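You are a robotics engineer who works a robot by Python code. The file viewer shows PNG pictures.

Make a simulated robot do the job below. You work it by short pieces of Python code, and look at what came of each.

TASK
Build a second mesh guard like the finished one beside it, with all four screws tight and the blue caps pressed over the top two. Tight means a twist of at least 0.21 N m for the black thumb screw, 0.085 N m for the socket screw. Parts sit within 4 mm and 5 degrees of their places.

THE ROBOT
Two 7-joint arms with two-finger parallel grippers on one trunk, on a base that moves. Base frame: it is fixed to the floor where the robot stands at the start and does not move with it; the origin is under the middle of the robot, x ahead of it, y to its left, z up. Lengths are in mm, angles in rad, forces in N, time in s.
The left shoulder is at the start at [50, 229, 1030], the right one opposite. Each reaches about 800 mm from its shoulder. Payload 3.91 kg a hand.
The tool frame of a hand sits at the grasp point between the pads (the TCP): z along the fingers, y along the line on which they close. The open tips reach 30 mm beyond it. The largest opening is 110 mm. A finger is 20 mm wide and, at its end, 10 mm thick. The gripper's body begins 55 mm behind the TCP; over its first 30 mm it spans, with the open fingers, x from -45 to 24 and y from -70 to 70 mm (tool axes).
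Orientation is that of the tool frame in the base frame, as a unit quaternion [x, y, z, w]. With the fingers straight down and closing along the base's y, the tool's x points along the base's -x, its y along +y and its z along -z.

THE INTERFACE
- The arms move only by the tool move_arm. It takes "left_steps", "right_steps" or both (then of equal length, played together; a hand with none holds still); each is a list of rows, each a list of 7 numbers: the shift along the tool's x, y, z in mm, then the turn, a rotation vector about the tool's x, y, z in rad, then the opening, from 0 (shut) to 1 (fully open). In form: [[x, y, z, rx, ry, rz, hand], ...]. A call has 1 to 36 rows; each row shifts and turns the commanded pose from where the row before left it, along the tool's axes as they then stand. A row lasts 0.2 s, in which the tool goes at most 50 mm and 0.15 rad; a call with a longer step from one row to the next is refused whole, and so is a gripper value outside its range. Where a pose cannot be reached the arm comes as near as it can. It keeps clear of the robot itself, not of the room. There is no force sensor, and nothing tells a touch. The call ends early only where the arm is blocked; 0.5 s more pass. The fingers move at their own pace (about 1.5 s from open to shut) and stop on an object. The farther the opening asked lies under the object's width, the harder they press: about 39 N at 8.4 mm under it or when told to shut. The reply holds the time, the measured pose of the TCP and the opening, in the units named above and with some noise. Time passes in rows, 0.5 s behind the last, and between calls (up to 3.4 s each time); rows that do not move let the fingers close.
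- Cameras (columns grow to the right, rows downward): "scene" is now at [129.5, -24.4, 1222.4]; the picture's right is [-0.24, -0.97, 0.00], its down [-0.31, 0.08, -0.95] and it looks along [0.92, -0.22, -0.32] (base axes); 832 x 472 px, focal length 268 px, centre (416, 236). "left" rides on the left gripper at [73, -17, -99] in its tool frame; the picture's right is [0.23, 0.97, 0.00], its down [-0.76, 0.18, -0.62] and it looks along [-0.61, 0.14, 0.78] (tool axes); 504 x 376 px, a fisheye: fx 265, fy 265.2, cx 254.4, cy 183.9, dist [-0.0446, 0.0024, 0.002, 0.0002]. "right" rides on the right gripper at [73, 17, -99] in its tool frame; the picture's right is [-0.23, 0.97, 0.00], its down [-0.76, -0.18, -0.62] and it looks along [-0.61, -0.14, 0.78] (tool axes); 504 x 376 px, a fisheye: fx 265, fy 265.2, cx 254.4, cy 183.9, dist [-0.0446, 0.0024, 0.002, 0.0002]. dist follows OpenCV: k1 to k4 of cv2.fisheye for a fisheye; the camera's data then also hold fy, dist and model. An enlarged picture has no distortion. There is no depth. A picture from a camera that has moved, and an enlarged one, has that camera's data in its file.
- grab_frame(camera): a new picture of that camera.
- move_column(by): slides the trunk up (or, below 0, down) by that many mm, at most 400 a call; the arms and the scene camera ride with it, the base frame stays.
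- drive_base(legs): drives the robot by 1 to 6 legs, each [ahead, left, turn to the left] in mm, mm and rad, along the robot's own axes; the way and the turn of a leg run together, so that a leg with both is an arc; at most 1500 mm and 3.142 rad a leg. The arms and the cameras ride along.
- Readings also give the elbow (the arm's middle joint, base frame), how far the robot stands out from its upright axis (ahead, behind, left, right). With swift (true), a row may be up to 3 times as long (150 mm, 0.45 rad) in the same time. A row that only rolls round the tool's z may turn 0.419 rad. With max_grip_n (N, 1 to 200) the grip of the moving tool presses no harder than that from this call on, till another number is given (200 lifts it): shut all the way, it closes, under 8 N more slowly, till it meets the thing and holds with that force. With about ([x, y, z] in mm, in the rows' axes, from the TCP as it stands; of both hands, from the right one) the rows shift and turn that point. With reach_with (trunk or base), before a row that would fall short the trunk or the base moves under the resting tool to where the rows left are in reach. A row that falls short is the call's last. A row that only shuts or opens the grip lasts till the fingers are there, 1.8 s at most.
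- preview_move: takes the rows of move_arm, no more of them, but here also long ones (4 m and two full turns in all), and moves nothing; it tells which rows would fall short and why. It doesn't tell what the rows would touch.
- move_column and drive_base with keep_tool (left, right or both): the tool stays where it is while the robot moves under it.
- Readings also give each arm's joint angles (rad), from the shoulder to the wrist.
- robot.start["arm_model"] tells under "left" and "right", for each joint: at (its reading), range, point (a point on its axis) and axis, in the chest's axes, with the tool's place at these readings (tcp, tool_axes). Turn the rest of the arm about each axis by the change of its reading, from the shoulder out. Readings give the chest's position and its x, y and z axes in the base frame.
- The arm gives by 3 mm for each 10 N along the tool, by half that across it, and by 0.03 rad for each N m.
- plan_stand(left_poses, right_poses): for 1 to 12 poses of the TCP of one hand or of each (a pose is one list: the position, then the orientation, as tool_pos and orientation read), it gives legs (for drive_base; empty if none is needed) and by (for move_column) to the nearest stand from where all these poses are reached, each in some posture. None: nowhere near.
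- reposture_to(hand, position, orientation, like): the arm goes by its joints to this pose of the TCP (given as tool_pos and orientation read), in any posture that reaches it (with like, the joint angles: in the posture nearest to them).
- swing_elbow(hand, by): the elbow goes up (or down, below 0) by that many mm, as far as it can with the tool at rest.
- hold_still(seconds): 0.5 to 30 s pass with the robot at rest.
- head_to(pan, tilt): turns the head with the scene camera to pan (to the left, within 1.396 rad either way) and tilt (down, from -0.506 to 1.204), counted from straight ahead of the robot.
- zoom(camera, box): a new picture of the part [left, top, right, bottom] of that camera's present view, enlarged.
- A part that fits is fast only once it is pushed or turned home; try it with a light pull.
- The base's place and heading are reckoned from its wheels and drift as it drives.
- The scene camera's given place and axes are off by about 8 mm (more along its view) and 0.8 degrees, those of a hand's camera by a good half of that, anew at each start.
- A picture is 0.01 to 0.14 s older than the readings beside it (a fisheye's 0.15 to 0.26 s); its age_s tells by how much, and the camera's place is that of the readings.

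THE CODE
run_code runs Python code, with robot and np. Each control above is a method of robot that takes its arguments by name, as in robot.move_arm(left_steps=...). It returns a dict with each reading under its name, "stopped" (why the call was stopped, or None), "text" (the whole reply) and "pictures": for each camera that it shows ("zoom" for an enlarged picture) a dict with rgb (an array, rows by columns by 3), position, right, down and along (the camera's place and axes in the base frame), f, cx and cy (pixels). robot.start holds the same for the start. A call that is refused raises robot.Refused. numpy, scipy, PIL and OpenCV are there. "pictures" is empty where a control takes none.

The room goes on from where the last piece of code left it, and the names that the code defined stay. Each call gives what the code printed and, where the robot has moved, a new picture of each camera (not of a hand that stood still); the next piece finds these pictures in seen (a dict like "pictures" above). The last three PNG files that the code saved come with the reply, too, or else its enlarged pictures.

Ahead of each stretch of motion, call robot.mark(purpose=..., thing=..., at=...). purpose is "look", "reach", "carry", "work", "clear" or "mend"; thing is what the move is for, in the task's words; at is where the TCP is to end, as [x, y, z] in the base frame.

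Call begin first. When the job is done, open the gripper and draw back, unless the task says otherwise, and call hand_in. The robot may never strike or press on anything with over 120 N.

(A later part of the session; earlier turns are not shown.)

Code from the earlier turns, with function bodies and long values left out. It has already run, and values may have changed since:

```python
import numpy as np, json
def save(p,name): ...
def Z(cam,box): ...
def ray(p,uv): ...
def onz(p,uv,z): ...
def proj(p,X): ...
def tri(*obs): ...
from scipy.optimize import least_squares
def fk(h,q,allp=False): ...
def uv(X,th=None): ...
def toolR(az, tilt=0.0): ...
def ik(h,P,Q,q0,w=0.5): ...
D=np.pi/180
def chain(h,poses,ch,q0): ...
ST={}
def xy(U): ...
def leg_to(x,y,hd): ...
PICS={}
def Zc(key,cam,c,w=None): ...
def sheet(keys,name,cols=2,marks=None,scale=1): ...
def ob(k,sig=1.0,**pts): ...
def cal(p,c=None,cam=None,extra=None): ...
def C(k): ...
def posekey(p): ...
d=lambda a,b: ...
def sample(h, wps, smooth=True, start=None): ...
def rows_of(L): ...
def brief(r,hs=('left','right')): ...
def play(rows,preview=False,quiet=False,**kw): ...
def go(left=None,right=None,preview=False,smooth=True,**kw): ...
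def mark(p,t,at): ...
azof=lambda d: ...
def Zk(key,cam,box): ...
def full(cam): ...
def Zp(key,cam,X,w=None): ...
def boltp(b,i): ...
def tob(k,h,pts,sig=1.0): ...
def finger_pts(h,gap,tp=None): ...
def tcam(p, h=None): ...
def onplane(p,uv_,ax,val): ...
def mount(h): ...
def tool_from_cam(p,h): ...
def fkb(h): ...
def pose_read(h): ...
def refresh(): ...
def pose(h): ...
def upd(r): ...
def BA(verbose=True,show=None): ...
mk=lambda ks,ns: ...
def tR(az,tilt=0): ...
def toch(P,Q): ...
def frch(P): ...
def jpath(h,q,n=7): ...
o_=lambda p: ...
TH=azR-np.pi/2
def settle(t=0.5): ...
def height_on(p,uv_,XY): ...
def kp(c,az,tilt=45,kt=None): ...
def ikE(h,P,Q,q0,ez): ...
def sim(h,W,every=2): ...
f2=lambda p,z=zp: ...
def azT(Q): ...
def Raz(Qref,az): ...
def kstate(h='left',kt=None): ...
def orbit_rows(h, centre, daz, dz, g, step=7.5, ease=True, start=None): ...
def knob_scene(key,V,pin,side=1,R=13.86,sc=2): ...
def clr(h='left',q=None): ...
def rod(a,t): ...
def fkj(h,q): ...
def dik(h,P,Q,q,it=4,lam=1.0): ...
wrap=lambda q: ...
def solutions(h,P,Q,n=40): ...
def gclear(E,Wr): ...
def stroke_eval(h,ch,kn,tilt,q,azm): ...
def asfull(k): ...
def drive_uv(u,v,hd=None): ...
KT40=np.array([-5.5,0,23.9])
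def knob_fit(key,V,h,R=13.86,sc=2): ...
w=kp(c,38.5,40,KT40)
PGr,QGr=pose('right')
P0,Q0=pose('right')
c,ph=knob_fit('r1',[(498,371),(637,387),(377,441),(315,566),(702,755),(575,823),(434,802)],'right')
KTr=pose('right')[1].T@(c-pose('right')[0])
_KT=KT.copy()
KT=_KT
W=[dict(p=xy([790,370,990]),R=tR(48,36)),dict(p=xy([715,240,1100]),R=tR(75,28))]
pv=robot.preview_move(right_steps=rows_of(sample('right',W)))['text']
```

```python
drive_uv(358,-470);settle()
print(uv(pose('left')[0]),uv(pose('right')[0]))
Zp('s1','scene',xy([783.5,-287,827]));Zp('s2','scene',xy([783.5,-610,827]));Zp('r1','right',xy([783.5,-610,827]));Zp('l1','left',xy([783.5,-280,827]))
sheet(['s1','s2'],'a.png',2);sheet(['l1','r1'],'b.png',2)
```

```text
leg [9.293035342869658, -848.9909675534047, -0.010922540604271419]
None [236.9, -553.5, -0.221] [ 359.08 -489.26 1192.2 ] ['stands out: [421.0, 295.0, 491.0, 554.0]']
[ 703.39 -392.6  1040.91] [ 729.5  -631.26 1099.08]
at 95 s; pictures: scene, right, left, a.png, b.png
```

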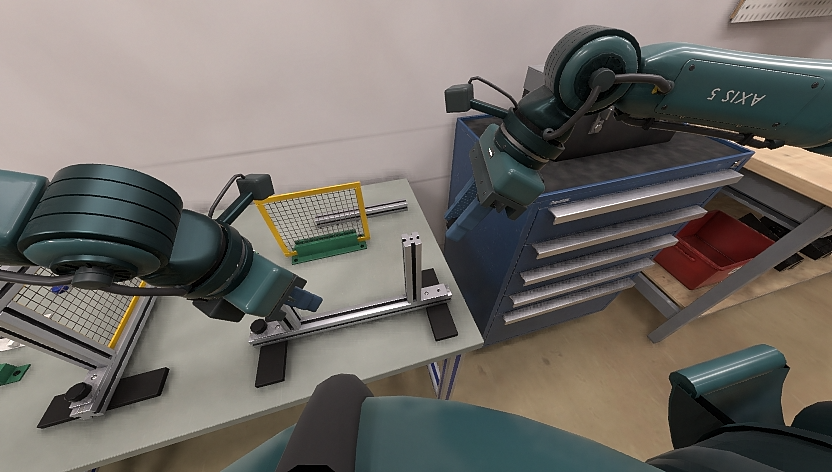

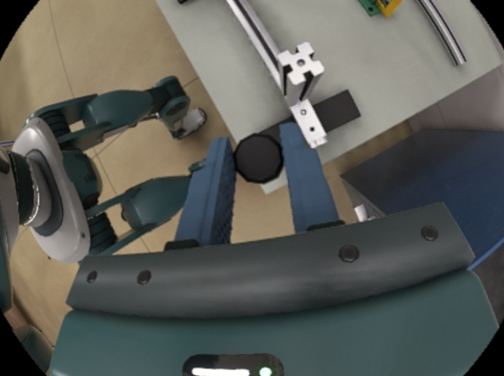

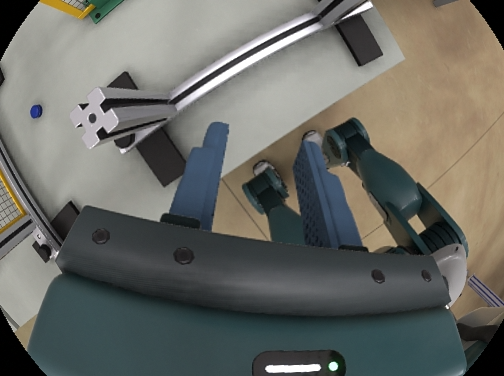

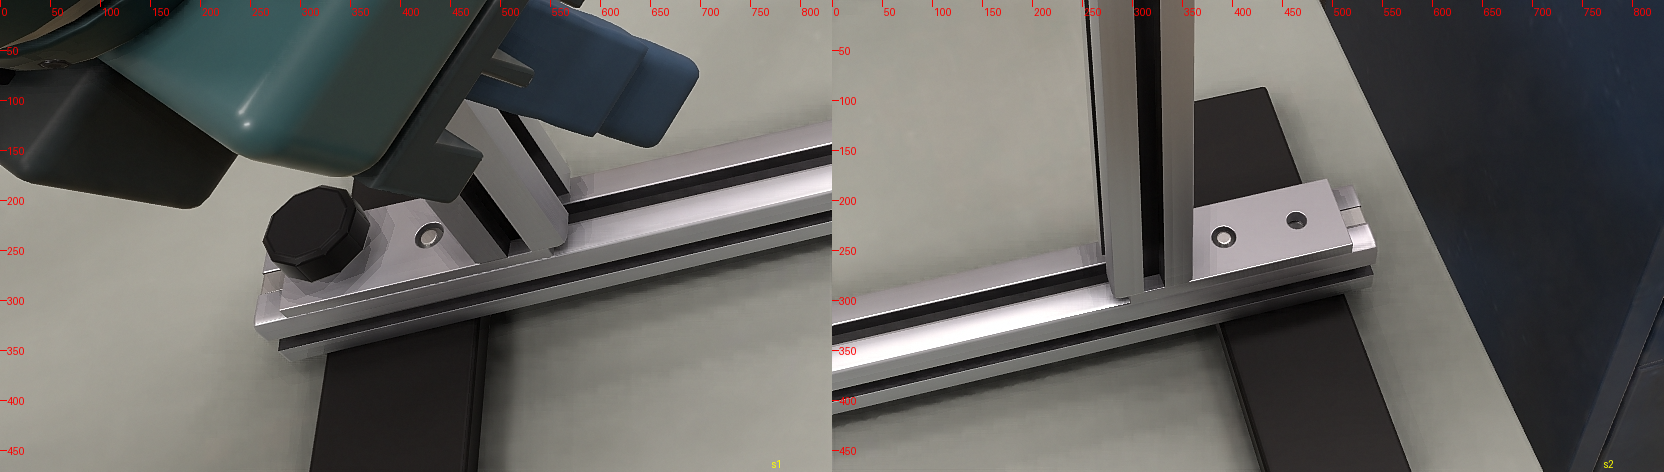

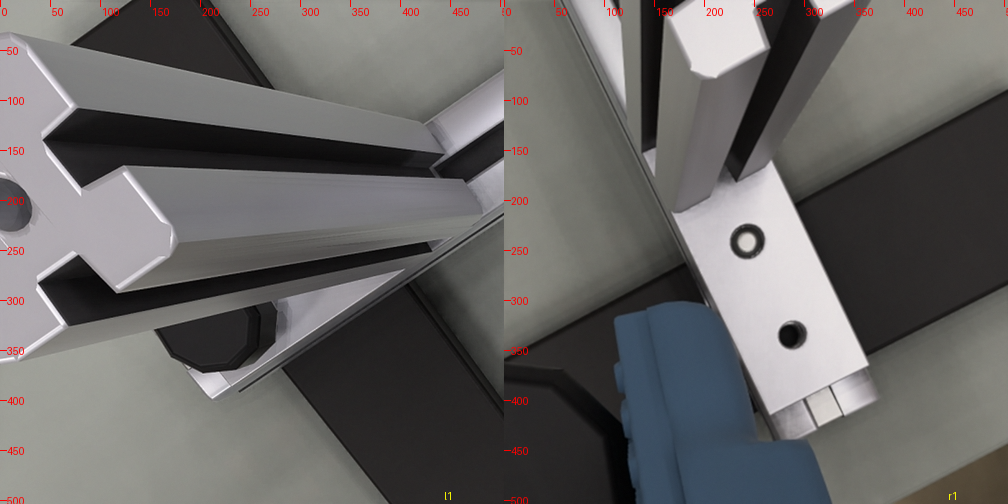

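```python
LAn=onz(C('s1'),(429,237.5),825.9);RAn=onz(C('s2'),(391.5,238),825.9);ROn=onz(C('s2'),(464.5,219.5),827)
print(uv(LAn),uv(RAn),uv(ROn),'right cam',uv(onz(C('r1'),(243,242),825.9)),uv(onz(C('r1'),(288.5,334),827)))
print('rail az',azof(LAn-RAn)/D,(TH+np.pi/2)/D)
TH=azof(LAn-RAn)-np.pi/2
print(uv(LAn),uv(RAn),uv(ROn),uv(ST['chest position']))
HL=LAn+xy([0,28,1.1]);HR=onz(C('r1'),(288.5,334),827)
WR=[dict(p=xy([775,-675,1010]),R=tR(100,36)),kp(HR+[0,0,100],135,40,KTr),dict(kp(HR+[0,0,50],140,40,KTr),v=20)]
sim('right',WR+[kp(HR+[0,0,17],150,40,KTr)]+[kp(HR+[0,0,17],a,40,KTr) for a in range(140,25,-10)],3)
WL=[dict(p=xy([715,-270,1020]),R=tR(-38,28)),kp(HL+[0,0,85],-35,40,KT40),dict(kp(HL+[0,0,50],-35,40,KT40),v=20)]
sim('left',WL+[kp(HL+[0,0,17],-35,40,KT40)]+[kp(HL+[0,0,17],a,40,KT40) for a in range(-45,-156,-10)],3)
```

```text
[ 785.49 -290.09  825.9 ] [ 787.82 -600.72  825.9 ] [ 788.13 -628.81  827.  ] right cam [ 788.84 -602.46  825.9 ] [ 789.25 -630.17  827.  ]
rail az 77.42867264433197 76.99829614698919
[ 783.28 -295.98  825.9 ] [ 783.28 -606.62  825.9 ] [ 783.38 -634.71  827.  ] [ 356.14 -490.24 1193.3 ]
0.0 [ 1.82  1.1  -1.58  2.23 -1.27  1.18 -0.16] elb [ 559. -986. 1233.] wr [ 700. -723. 1267.] tcp [ 725. -637. 1099.]
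0.0 [ 1.59  1.11 -1.61  1.98 -1.13  1.14 -0.86] elb [ 561. -988. 1196.] wr [ 770. -772. 1190.] tcp [ 762. -665. 1032.]
0.0 [ 1.46  0.95 -1.6   1.71 -1.01  1.28 -1.36] elb [ 601. -960. 1171.] wr [ 830. -768. 1136.] tcp [ 782. -663.  986.]
0.0 [ 1.39  0.74 -1.61  1.46 -0.99  1.46 -1.71] elb [ 642. -915. 1149.] wr [ 876. -733. 1094.] tcp [ 791. -645.  948.]
0.0 [ 1.32  0.65 -1.65  1.33 -1.03  1.48 -1.88] elb [ 655. -892. 1127.] wr [ 888. -720. 1044.] tcp [ 793. -643.  899.]
0.0 [ 1.27  0.59 -1.67  1.23 -1.06  1.49 -1.99] elb [ 661. -875. 1111.] wr [ 894. -713. 1011.] tcp [ 794. -642.  866.]
0.0 [ 1.25  0.7  -1.65  1.36 -1.04  1.32 -1.79] elb [ 641. -905. 1112.] wr [ 870. -738. 1011.] tcp [ 792. -645.  866.]
0.0 [ 1.23  0.81 -1.65  1.5  -1.05  1.12 -1.57] elb [ 619. -931. 1115.] wr [ 841. -757. 1011.] tcp [ 789. -646.  866.]
0.0 [ 1.22  0.91 -1.67  1.65 -1.1   0.91 -1.32] elb [ 597. -953. 1120.] wr [ 808. -767. 1011.] tcp [ 786. -647.  866.]
0.0 [ 1.23  0.99 -1.73  1.79 -1.25  0.69 -1.  ] elb [ 580. -968. 1128.] wr [ 773. -769. 1011.] tcp [ 783. -647.  866.]
0.0 [ 1.26  1.04 -1.8   1.92 -1.59  0.51 -0.48] elb [ 569. -977. 1135.] wr [ 739. -761. 1011.] tcp [ 781. -646.  866.]
0.0 [ 1.13  1.06 -1.69  2.04 -2.14  0.54  0.19] elb [ 556. -981. 1119.] wr [ 708. -745. 1011.] tcp [ 778. -645.  866.]
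0.0 [ 0.97  1.04 -1.54  2.13 -2.54  0.72  0.69] elb [ 548. -977. 1095.] wr [ 682. -722. 1011.] tcp [ 776. -643.  866.]
0.0 [ 0.89  1.   -1.48  2.17 -2.7   0.88  0.93] elb [ 549. -970. 1079.] wr [ 669. -703. 1011.] tcp [ 775. -642.  866.]
0.0 [ 0.89  1.   -1.48  2.17 -2.7   0.88  0.93] elb [ 549. -970. 1079.] wr [ 669. -703. 1011.] tcp [ 775. -642.  866.]
0.0 [ 2.18  0.73 -2.09  2.4  -1.64  0.93  0.9 ] elb [ 613.  -69. 1324.] wr [ 650. -348. 1217.] tcp [ 700. -398. 1041.]
1.1 [ 2.18  1.18 -2.22  2.46 -1.76  0.96  0.62] elb [ 524.   19. 1259.] wr [ 646. -248. 1195.] tcp [ 711. -302. 1025.]
0.0 [ 1.97  1.3  -2.32  2.34 -2.13  0.68  0.63] elb [ 502.   33. 1218.] wr [ 664. -199. 1116.] tcp [ 754. -264.  963.]
0.0 [ 1.66  1.22 -2.26  2.19 -2.54  0.5   0.9 ] elb [ 529.   24. 1191.] wr [ 674. -192. 1041.] tcp [ 774. -262.  895.]
0.0 [ 1.73  1.14 -2.44  2.07 -2.48  0.27  0.74] elb [ 550.   14. 1200.] wr [ 689. -174. 1011.] tcp [ 775. -260.  866.]
0.0 [ 1.67  1.16 -2.33  1.95 -1.36  0.28 -0.58] elb [ 546.   16. 1193.] wr [ 717. -153. 1011.] tcp [ 778. -258.  866.]
0.0 [ 1.5   1.16 -2.09  1.82 -1.    0.53 -1.15] elb [ 548.   15. 1173.] wr [ 749. -139. 1011.] tcp [ 780. -257.  866.]
0.0 [ 1.44  1.09 -2.    1.68 -0.87  0.77 -1.46] elb [ 565.    4. 1165.] wr [ 783. -135. 1011.] tcp [ 783. -257.  866.]
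0.0 [ 1.42  1.   -1.96  1.54 -0.83  0.99 -1.69] elb [ 589.  -12. 1159.] wr [ 818. -139. 1011.] tcp [ 786. -257.  866.]
0.0 [ 1.42  0.89 -1.94  1.41 -0.82  1.18 -1.89] elb [ 614.  -33. 1154.] wr [ 850. -153. 1011.] tcp [ 789. -258.  866.]
0.0 [ 1.42  0.78 -1.94  1.29 -0.85  1.36 -2.08] elb [ 638.  -58. 1151.] wr [ 877. -174. 1011.] tcp [ 791. -260.  866.]
0.0 [ 1.43  0.67 -1.95  1.19 -0.91  1.5  -2.26] elb [ 658.  -84. 1149.] wr [ 899. -201. 1011.] tcp [ 793. -262.  866.]
0.0 [ 1.43  0.64 -1.96  1.16 -0.93  1.54 -2.32] elb [ 664.  -93. 1149.] wr [ 904. -212. 1011.] tcp [ 793. -263.  866.]
at 95 s; pictures: none, as the robot has not moved
```

```python
def kq(c,az,Qref,kt):
    R=Raz(Qref,az);return dict(p=np.array(c)-R@kt,R=R)
QGr_=QGr.copy()
WR=[dict(p=xy([775,-680,1010]),R=tR(100,36)),kq(HR+[0,0,100],135,QGr,KTr),dict(kq(HR+[0,0,55],145,QGr,KTr),v=20),dict(kq(HR+[0,0,30],145,QGr,KTr),v=12)]
pv=robot.preview_move(right_steps=rows_of(sample('right',WR)))['text'];print(pv)
if 'every row' in pv:
    mark('carry','second black thumb screw',WR[-1]['p']);go(right=WR);settle();kstate('right',KTr)
    P0,Q0=pose('right')
    Zc('r1','right',(255,155),120);Zp('s2','scene',HR+[0,0,15])
    sheet(['r1'],'a.png',1,scale=2,marks={'r1':proj(C('r1'),[HR,HR+xy([0,28,-1]),P0+Q0@KTr+[0,0,7]])});sheet(['s2'],'b.png',1,scale=2,marks={'s2':proj(C('s2'),[ROn,P0+Q0@KTr+[0,0,-21.5]])})
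```

```text
every row is in reach
t 98.4 stopped None
right [ 633.35 -798.74  879.53] az 132.20 zaxis [-0.435, 0.4761, -0.7642] gap 26.8 q [1.271, 0.599, -1.637, 1.257, -1.068, 1.511, -1.963] elb [453.0, -1001.8, 1115.3]
  > right joints allow a turn about the tool's z of: [5.236, -1.047]
knob by cam/read/fk [ 782.93 -635.11  857.88] [ 783.81 -637.27  857.87] [ 783.06 -636.29  859.05] az 144.75 tilt 40.17 gap 26.8
at 99 s; pictures: scene, right, a.png, b.png
```

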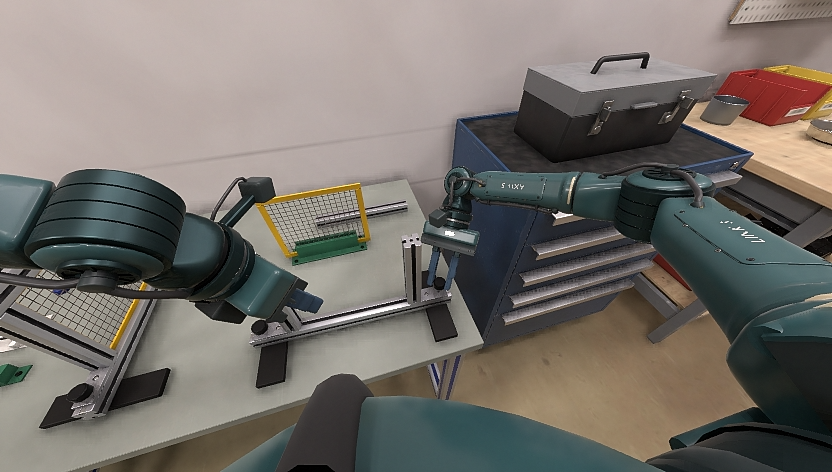

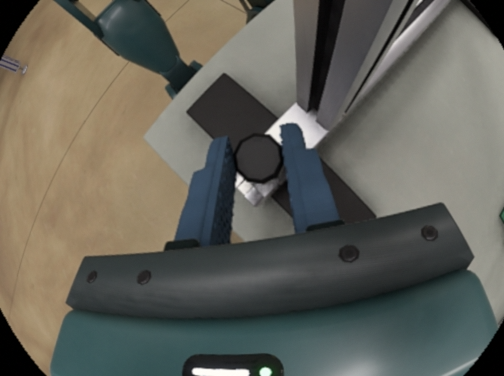

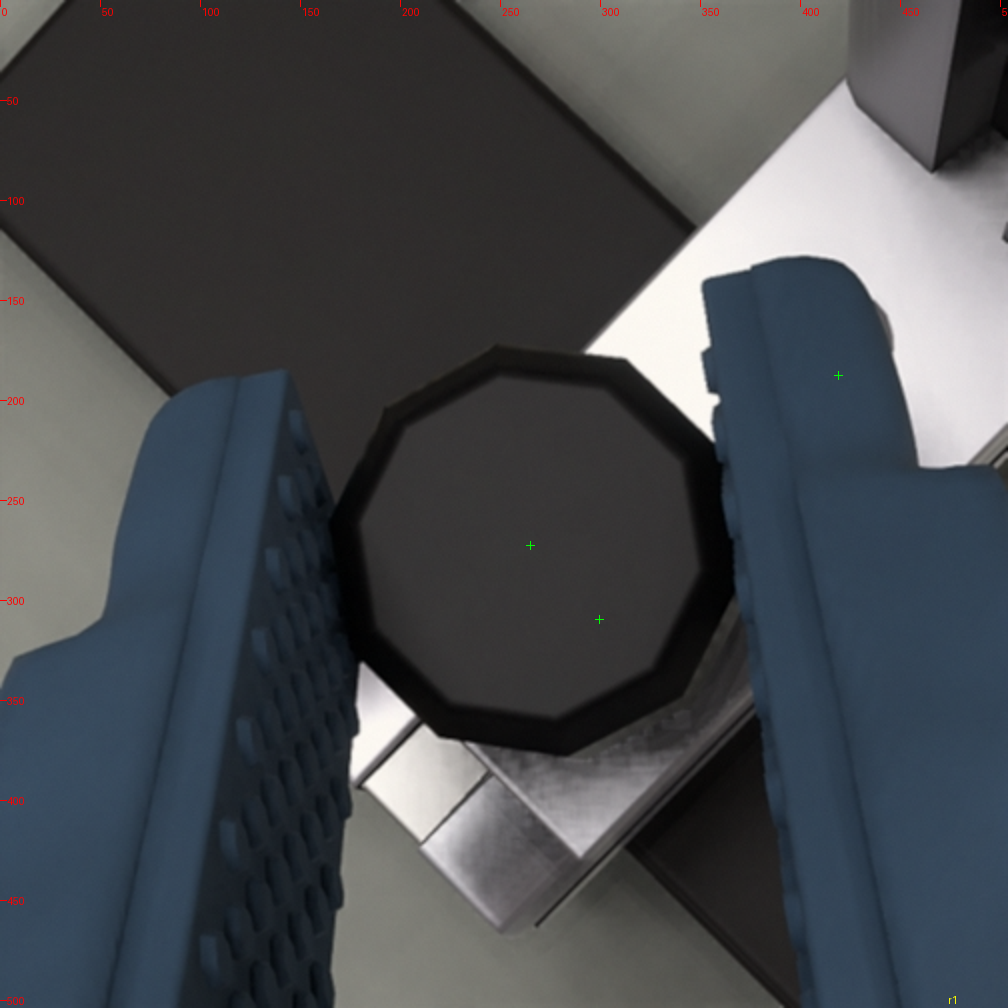

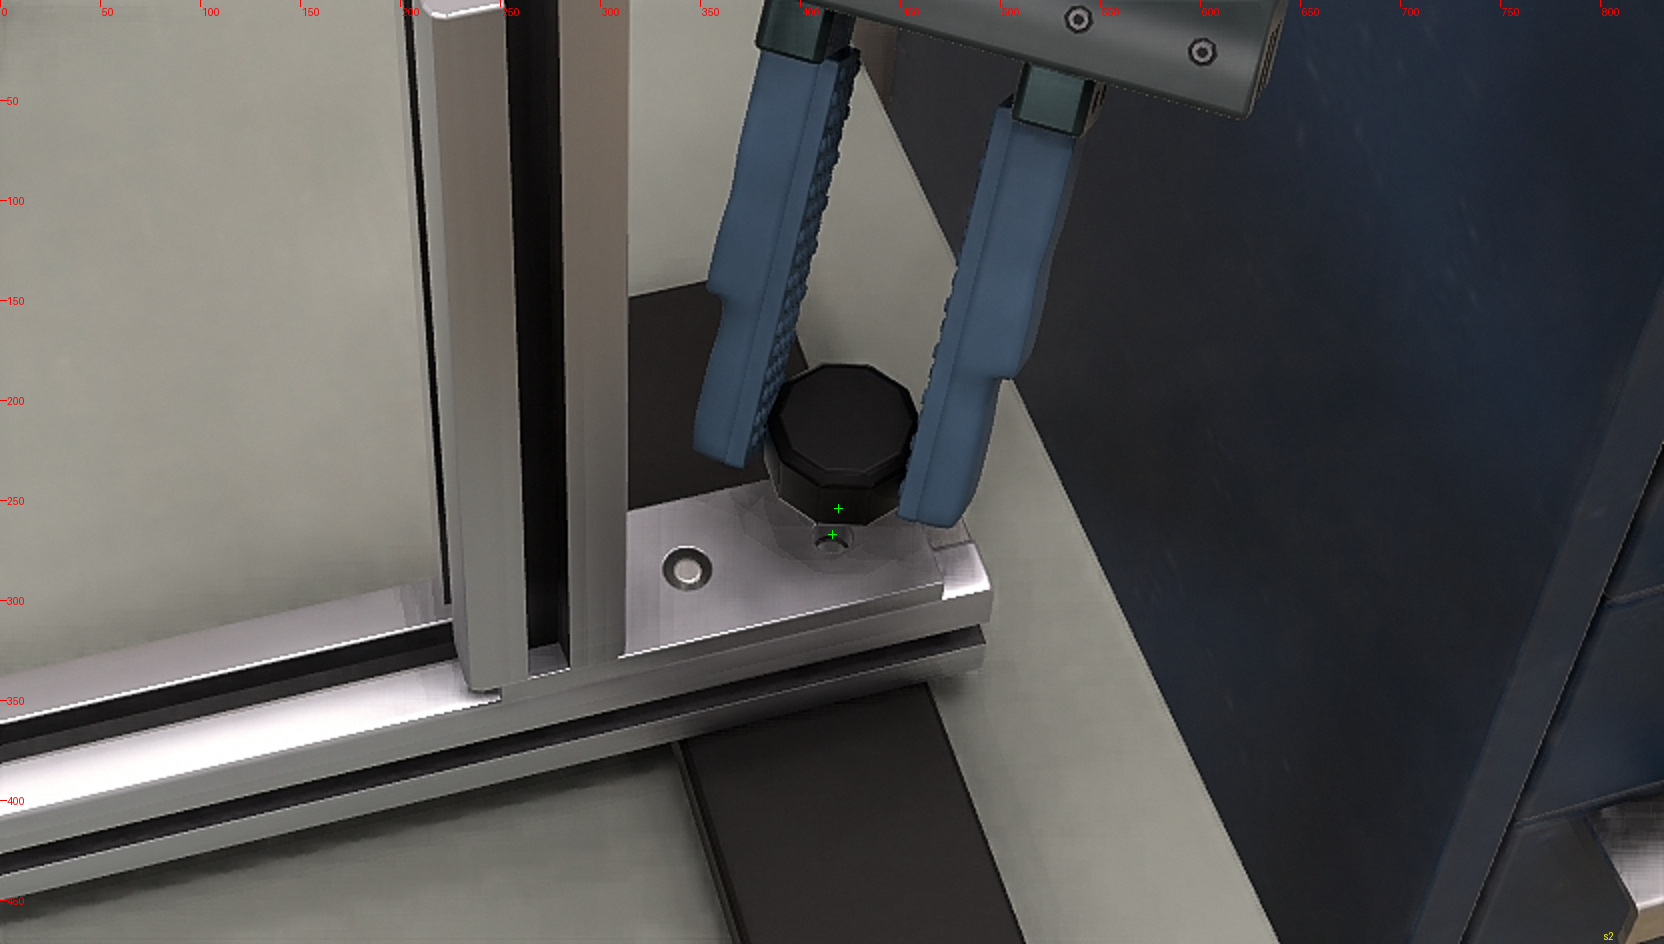

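```python
q=C('r1');zp=827.0
f2=lambda p,z=zp:uv(onz(q,np.array(p)/2-.25,z))
print('corner',f2((582,857)),'far edge',f2((745,690)),f2((968,463)),'near edge',f2((584,350)),f2((845,80)),'end',f2((470,745)))
c,ph=knob_fit('r1',[(497,345),(626,358),(386,408),(683,697),(568,754),(439,736)],'right')
q=C('s2');print('scene hole',f2((832,535)),'pin',f2((688,570),825.9))
V=[(823,364),(869,365),(905,390),(866,484),(817,484),(781,458),(768,419),(785,381)]
for zz in (862,863.4,865):
    Pv=np.array([f2(v,zz) for v in V]);s=least_squares(lambda x:np.hypot(Pv[:,0]-x[0],Pv[:,1]-x[1])-x[2],[783,-635,14]);print(zz,s.x)
```

```text
corner [ 797.35 -651.22  827.  ] far edge [ 797.27 -631.91  827.  ] [ 797.25 -606.24  827.  ] near edge [ 767.77 -620.95  827.  ] [ 768.01 -590.47  827.  ] end [ 784.05 -651.2   827.  ]
knob [ 782.93 -635.19  857.83] vertex az 0.2 in tool [-5.59 -0.01 23.82] rel az -0.6 rms 0.11
scene hole [ 783.24 -634.58  827.  ] pin [ 783.47 -606.86  825.9 ]
862 [ 783.75 -635.08   13.5 ]
863.4 [ 782.84 -634.72   13.46]
865 [ 781.8  -634.3    13.42]
at 99 s; pictures: none, as the robot has not moved
```

```python
P0,Q0=pose('right');dl=xy([-0.05,0.3,0])
go(right=[dict(p=P0+dl+[0,0,-5],v=5),dict(p=P0+dl+[0,0,-14.5],v=2.5)]);settle();kstate('right',KTr)
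Zc('r1','right',(255,155),120);Zp('s2','scene',HR+[0,0,15])
sheet(['r1'],'a.png',1,scale=2);sheet(['s2'],'b.png',1,scale=2)
P0,Q0=pose('right');print(robot.preview_move(right_steps=orbit_rows('right',P0+Q0@KTr,-110,-0.3,0))['text'])
```

```text
t 100.4 stopped None
right [ 633.24 -799.95  866.41] az 132.26 zaxis [-0.4349, 0.477, -0.7637] gap 26.8 q [1.25, 0.585, -1.641, 1.229, -1.077, 1.499, -1.983] elb [452.7, -997.4, 1110.3]
  > right joints allow a turn about the tool's z of: [5.236, -1.047]
knob by cam/read/fk [ 783.05 -636.49  844.67] [ 784.   -634.46  844.87] [ 782.69 -636.33  846.93] az 144.84 tilt 40.21 gap 26.8
every row is in reach
at 101 s; pictures: scene, right, a.png, b.png
```

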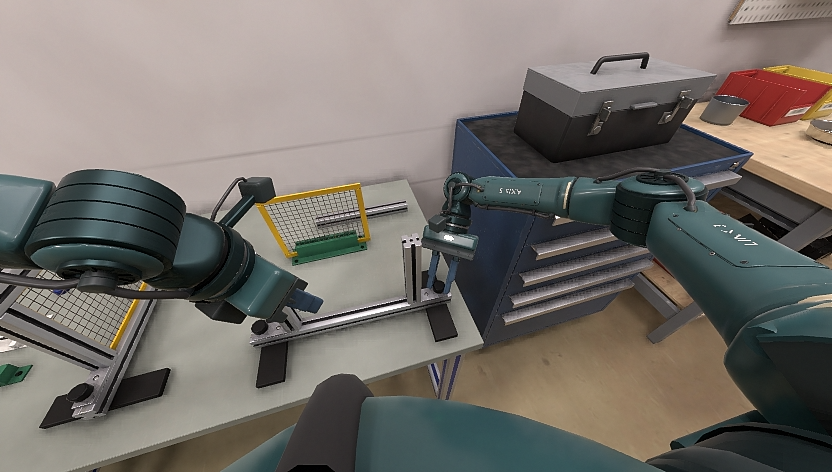

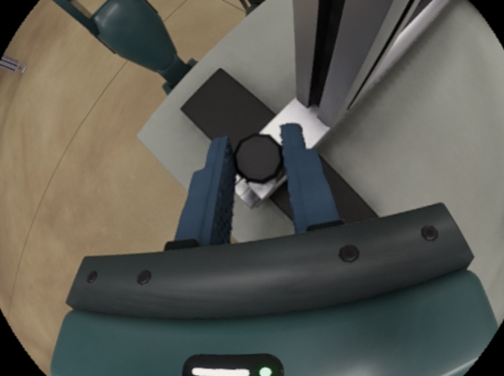

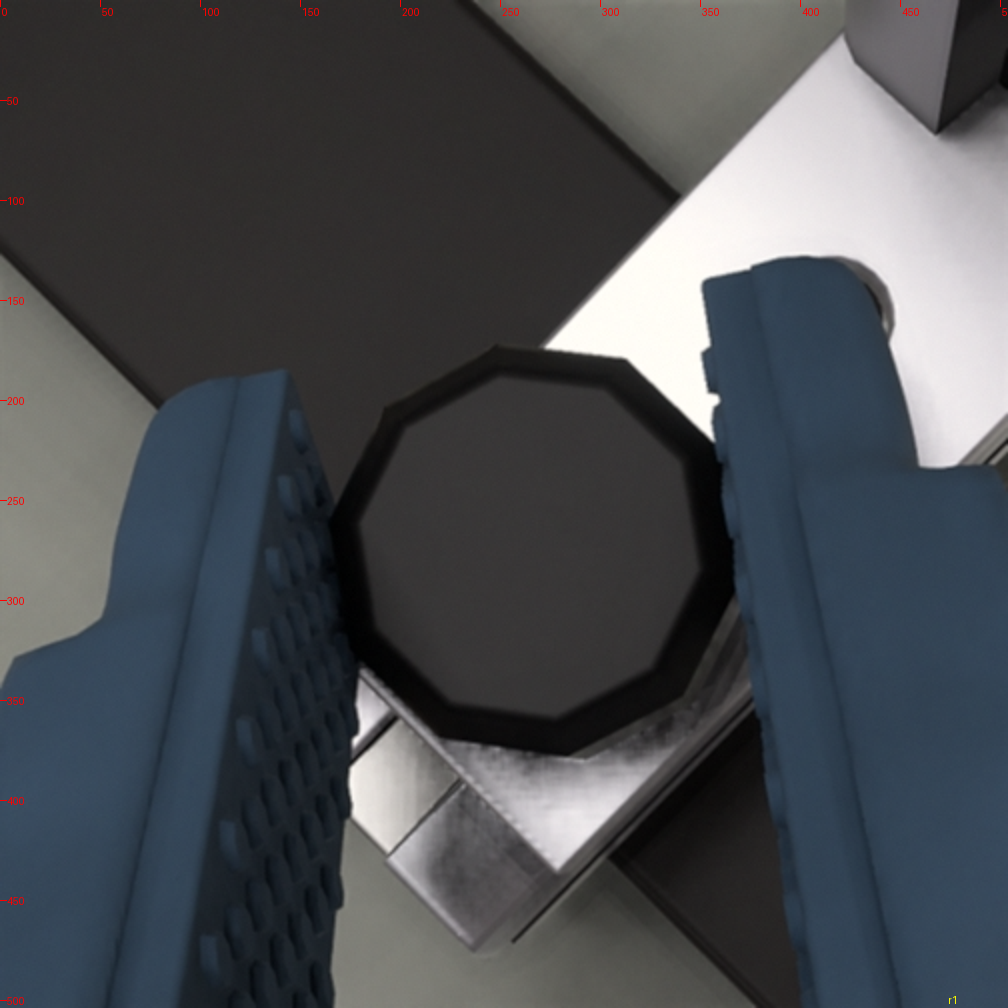

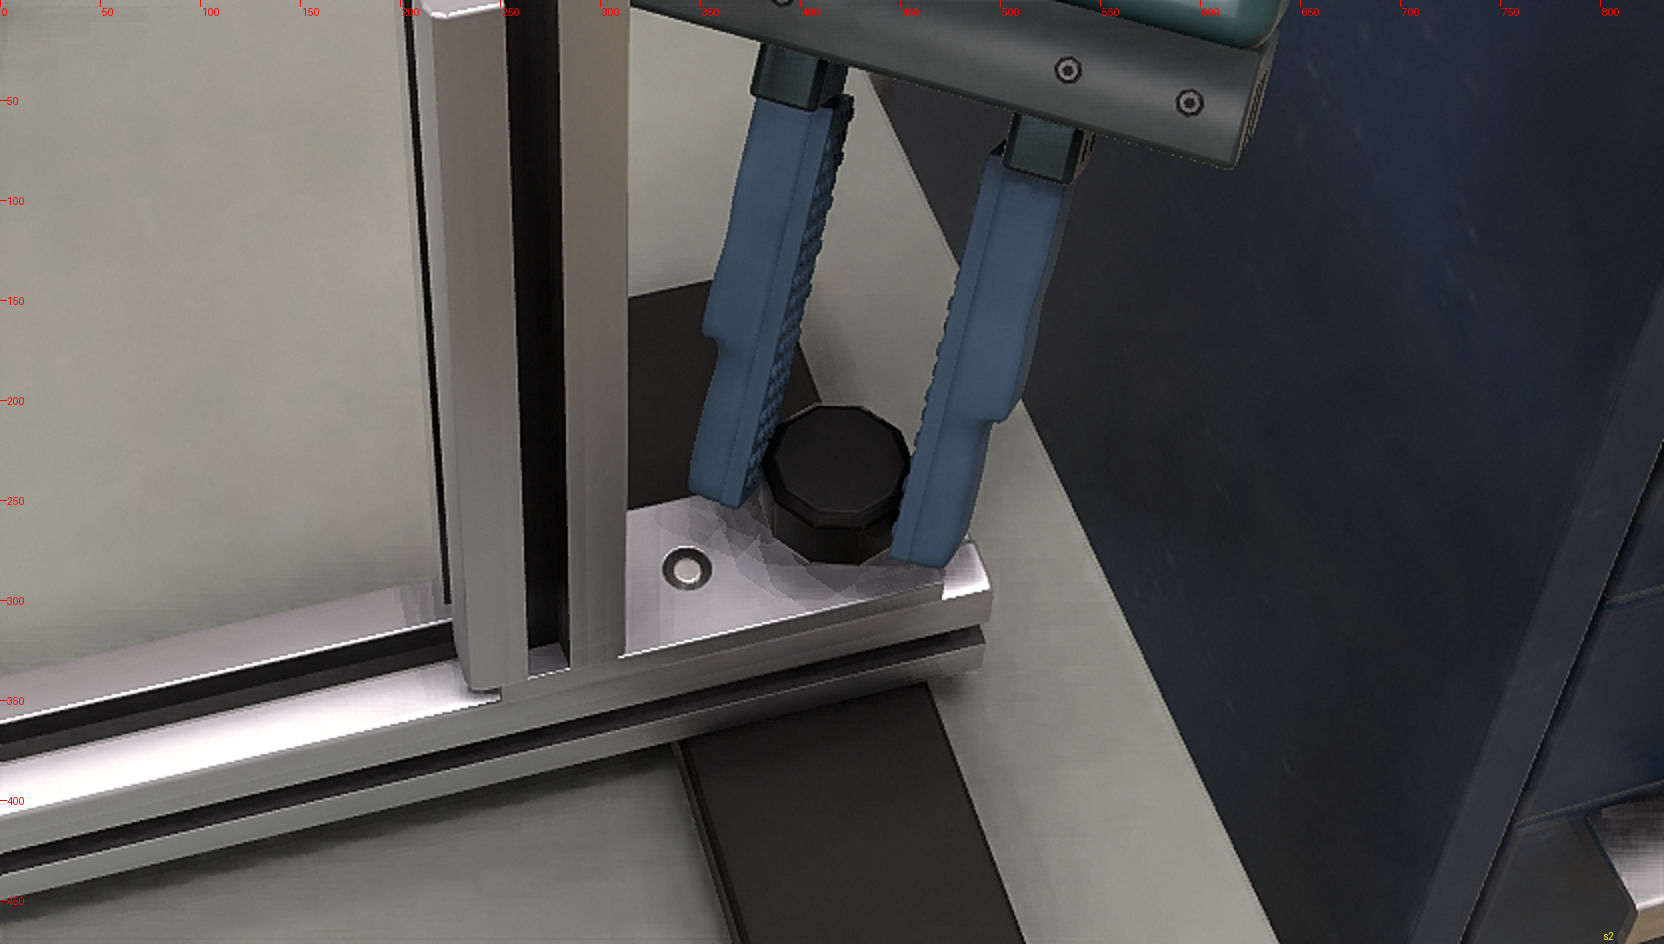

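```python
BOXR=None
def boxof(X,w=139):
    c=proj(cal(full('scene')),X);h=w*472/832;return [int(c[0]-w/2),int(c[1]-h/2),int(c[0]-w/2)+w,int(c[1]-h/2)+int(h)]
BOXR=boxof(HR+[0,0,15]);PICS['kR0']=PICS['s2']
P0,Q0=pose('right')
mark('work','second black thumb screw',P0)
play({'right':orbit_rows('right',P0+Q0@KTr,-110,-0.6,0)});settle();kstate('right',KTr)
Zc('r1','right',(255,155),120);Zk('s2','scene',BOXR)
sheet(['r1'],'a.png',1,scale=2);sheet(['s2'],'b.png',1,scale=2)
```

```text
t 104.5 stopped None
right [ 616.28 -796.7   866.13] az 22.71 zaxis [0.5976, 0.247, -0.7628] gap 26.8 q [1.005, 1.026, -1.6, 2.157, -2.648, 0.778, 0.867] elb [326.7, -1071.9, 1097.1]
  > right joints allow a turn about the tool's z of: [3.491, -4.363]
knob by cam/read/fk [ 784.13 -637.1   844.41] [ 782.83 -634.44  845.07] [ 783.29 -634.52  845.89] az 35.28 tilt 40.29 gap 26.8
at 105 s; pictures: scene, right, a.png, b.png
```

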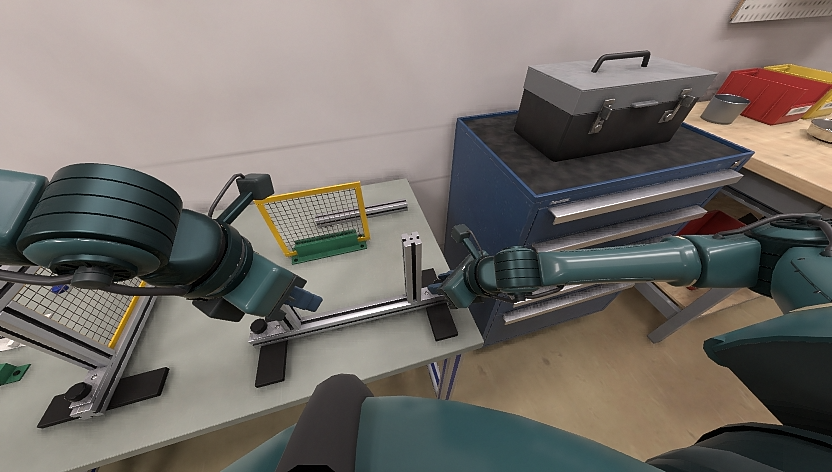

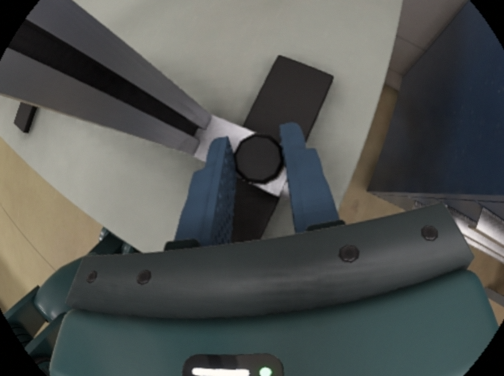

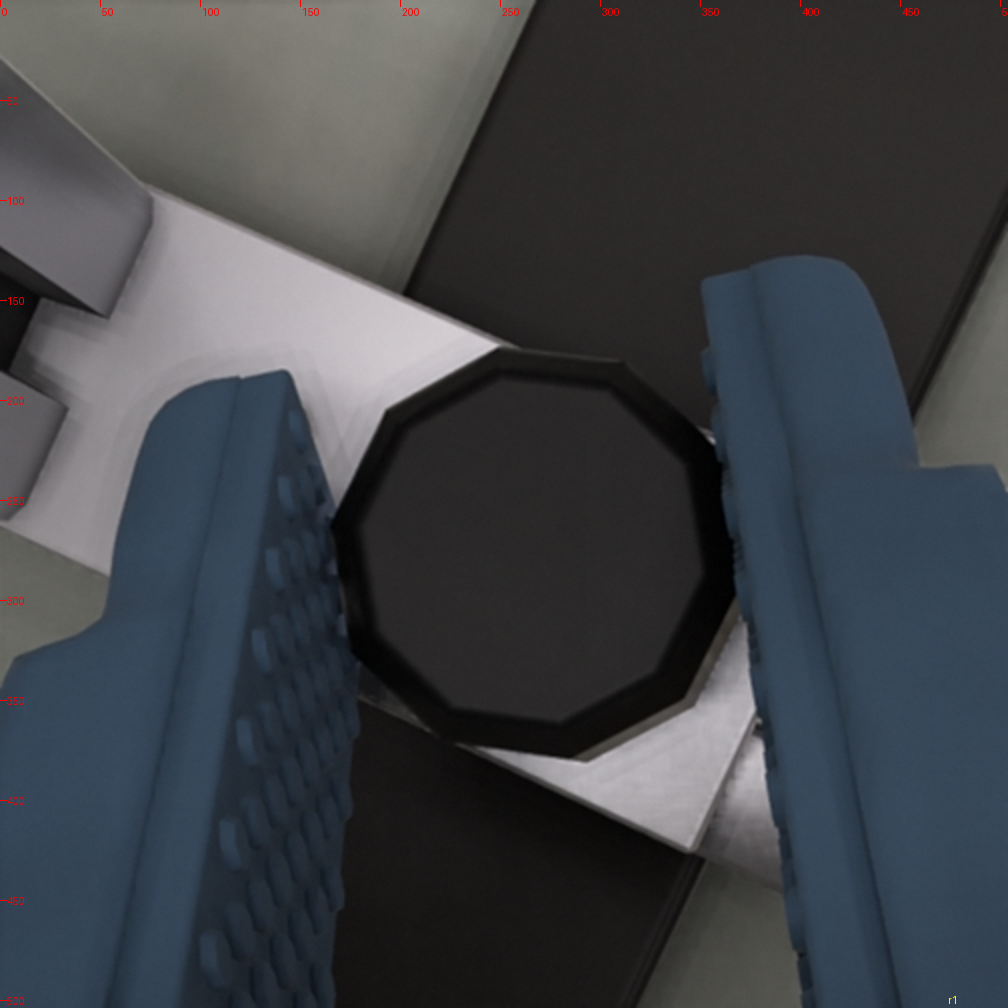

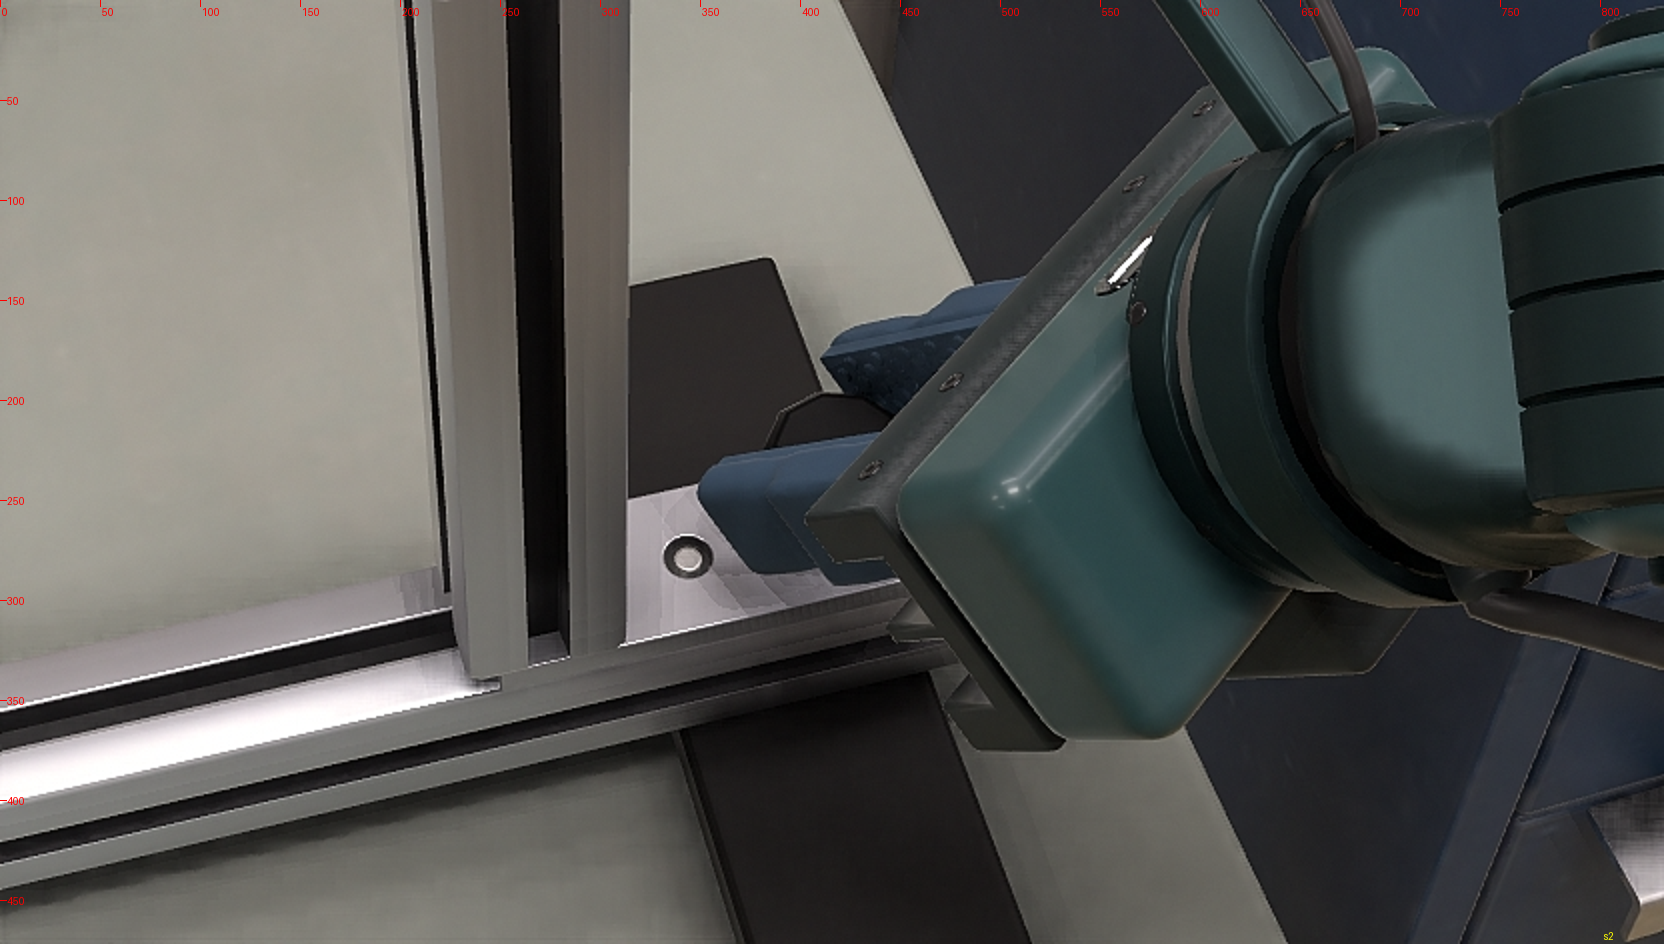

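```python
def nominal_orbit(kt,tilt,daz,dz,g,step=8.3):
    R=tR(0,tilt);return orbit_rows(None,np.zeros(3),daz,dz,g,step,True,start=(-R@kt,R))
OPEN=0.32
mark('work','black thumb screws',pose('right')[0])
play({'right':[[0,0,0,0,0,0,OPEN]]},quiet=True)
WL=[dict(p=xy([722,-275,1020]),R=tR(-38,28),g=OPEN),kp(HL+[0,0,85],-40,40,KT40),dict(kp(HL+[0,0,45],-40,40,KT40),v=20)]
rl=rows_of(sample('left',WL));rr=nominal_orbit(KTr,40.1,108,1.3,OPEN)
n=max(len(rl),len(rr));pad=lambda v,n:v+[[0,0,0,0,0,0,v[-1][6]]]*(n-len(v))
pv=robot.preview_move(left_steps=pad(rl,n),right_steps=pad(rr,n))['text'];print(pv)
if 'every row' in pv:
    mark('reach','black thumb screw',WL[-1]['p']);play({'left':rl,'right':rr});settle();kstate('right',KTr);kstate('left',KT40);print(uv(ST['left_elbow']),uv(ST['right_elbow']))
    Zc('r1','right',(255,155),120);Zc('l1','left',(255,165),120);Zk('s2','scene',BOXR)
    sheet(['r1'],'a.png',1,scale=2);sheet(['l1'],'b.png',1,scale=2);sheet(['s2'],'c.png',1,scale=2)
```

```text
every row is in reach
t 108.9 stopped None
left [ 700.26 -423.09  893.25] az 307.48 zaxis [0.3905, -0.5097, -0.7666] gap 35.5 q [1.573, 1.251, -2.155, 2.15, -2.353, 0.452, 0.621] elb [512.0, -87.0, 1184.0]
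right [ 633.01 -800.03  863.8 ] az 130.54 zaxis [-0.4165, 0.4921, -0.7644] gap 35.8 q [1.295, 0.595, -1.723, 1.244, -1.014, 1.443, -1.988] elb [452.9, -1001.5, 1120.0]
  > left joints allow a turn about the tool's z of: [4.014, -2.618]
  > right joints allow a turn about the tool's z of: [5.236, -1.047]
knob by cam/read/fk [ 783.19 -636.37  842.04] [ 783.04 -636.6   843.12] [ 783.96 -636.09  842.96] az 142.97 tilt 40.09 gap 35.8
knob by cam/read/fk [ 784.1  -267.69  871.5 ] [ 783.88 -268.66  871.56] [ 784.63 -267.99  871.8 ] az -39.94 tilt 39.96 gap 35.5
[ 518.66   26.53 1184.  ] [ 660.02 -878.91 1120.  ]
at 109 s; pictures: scene, right, left, a.png, b.png, c.png
```

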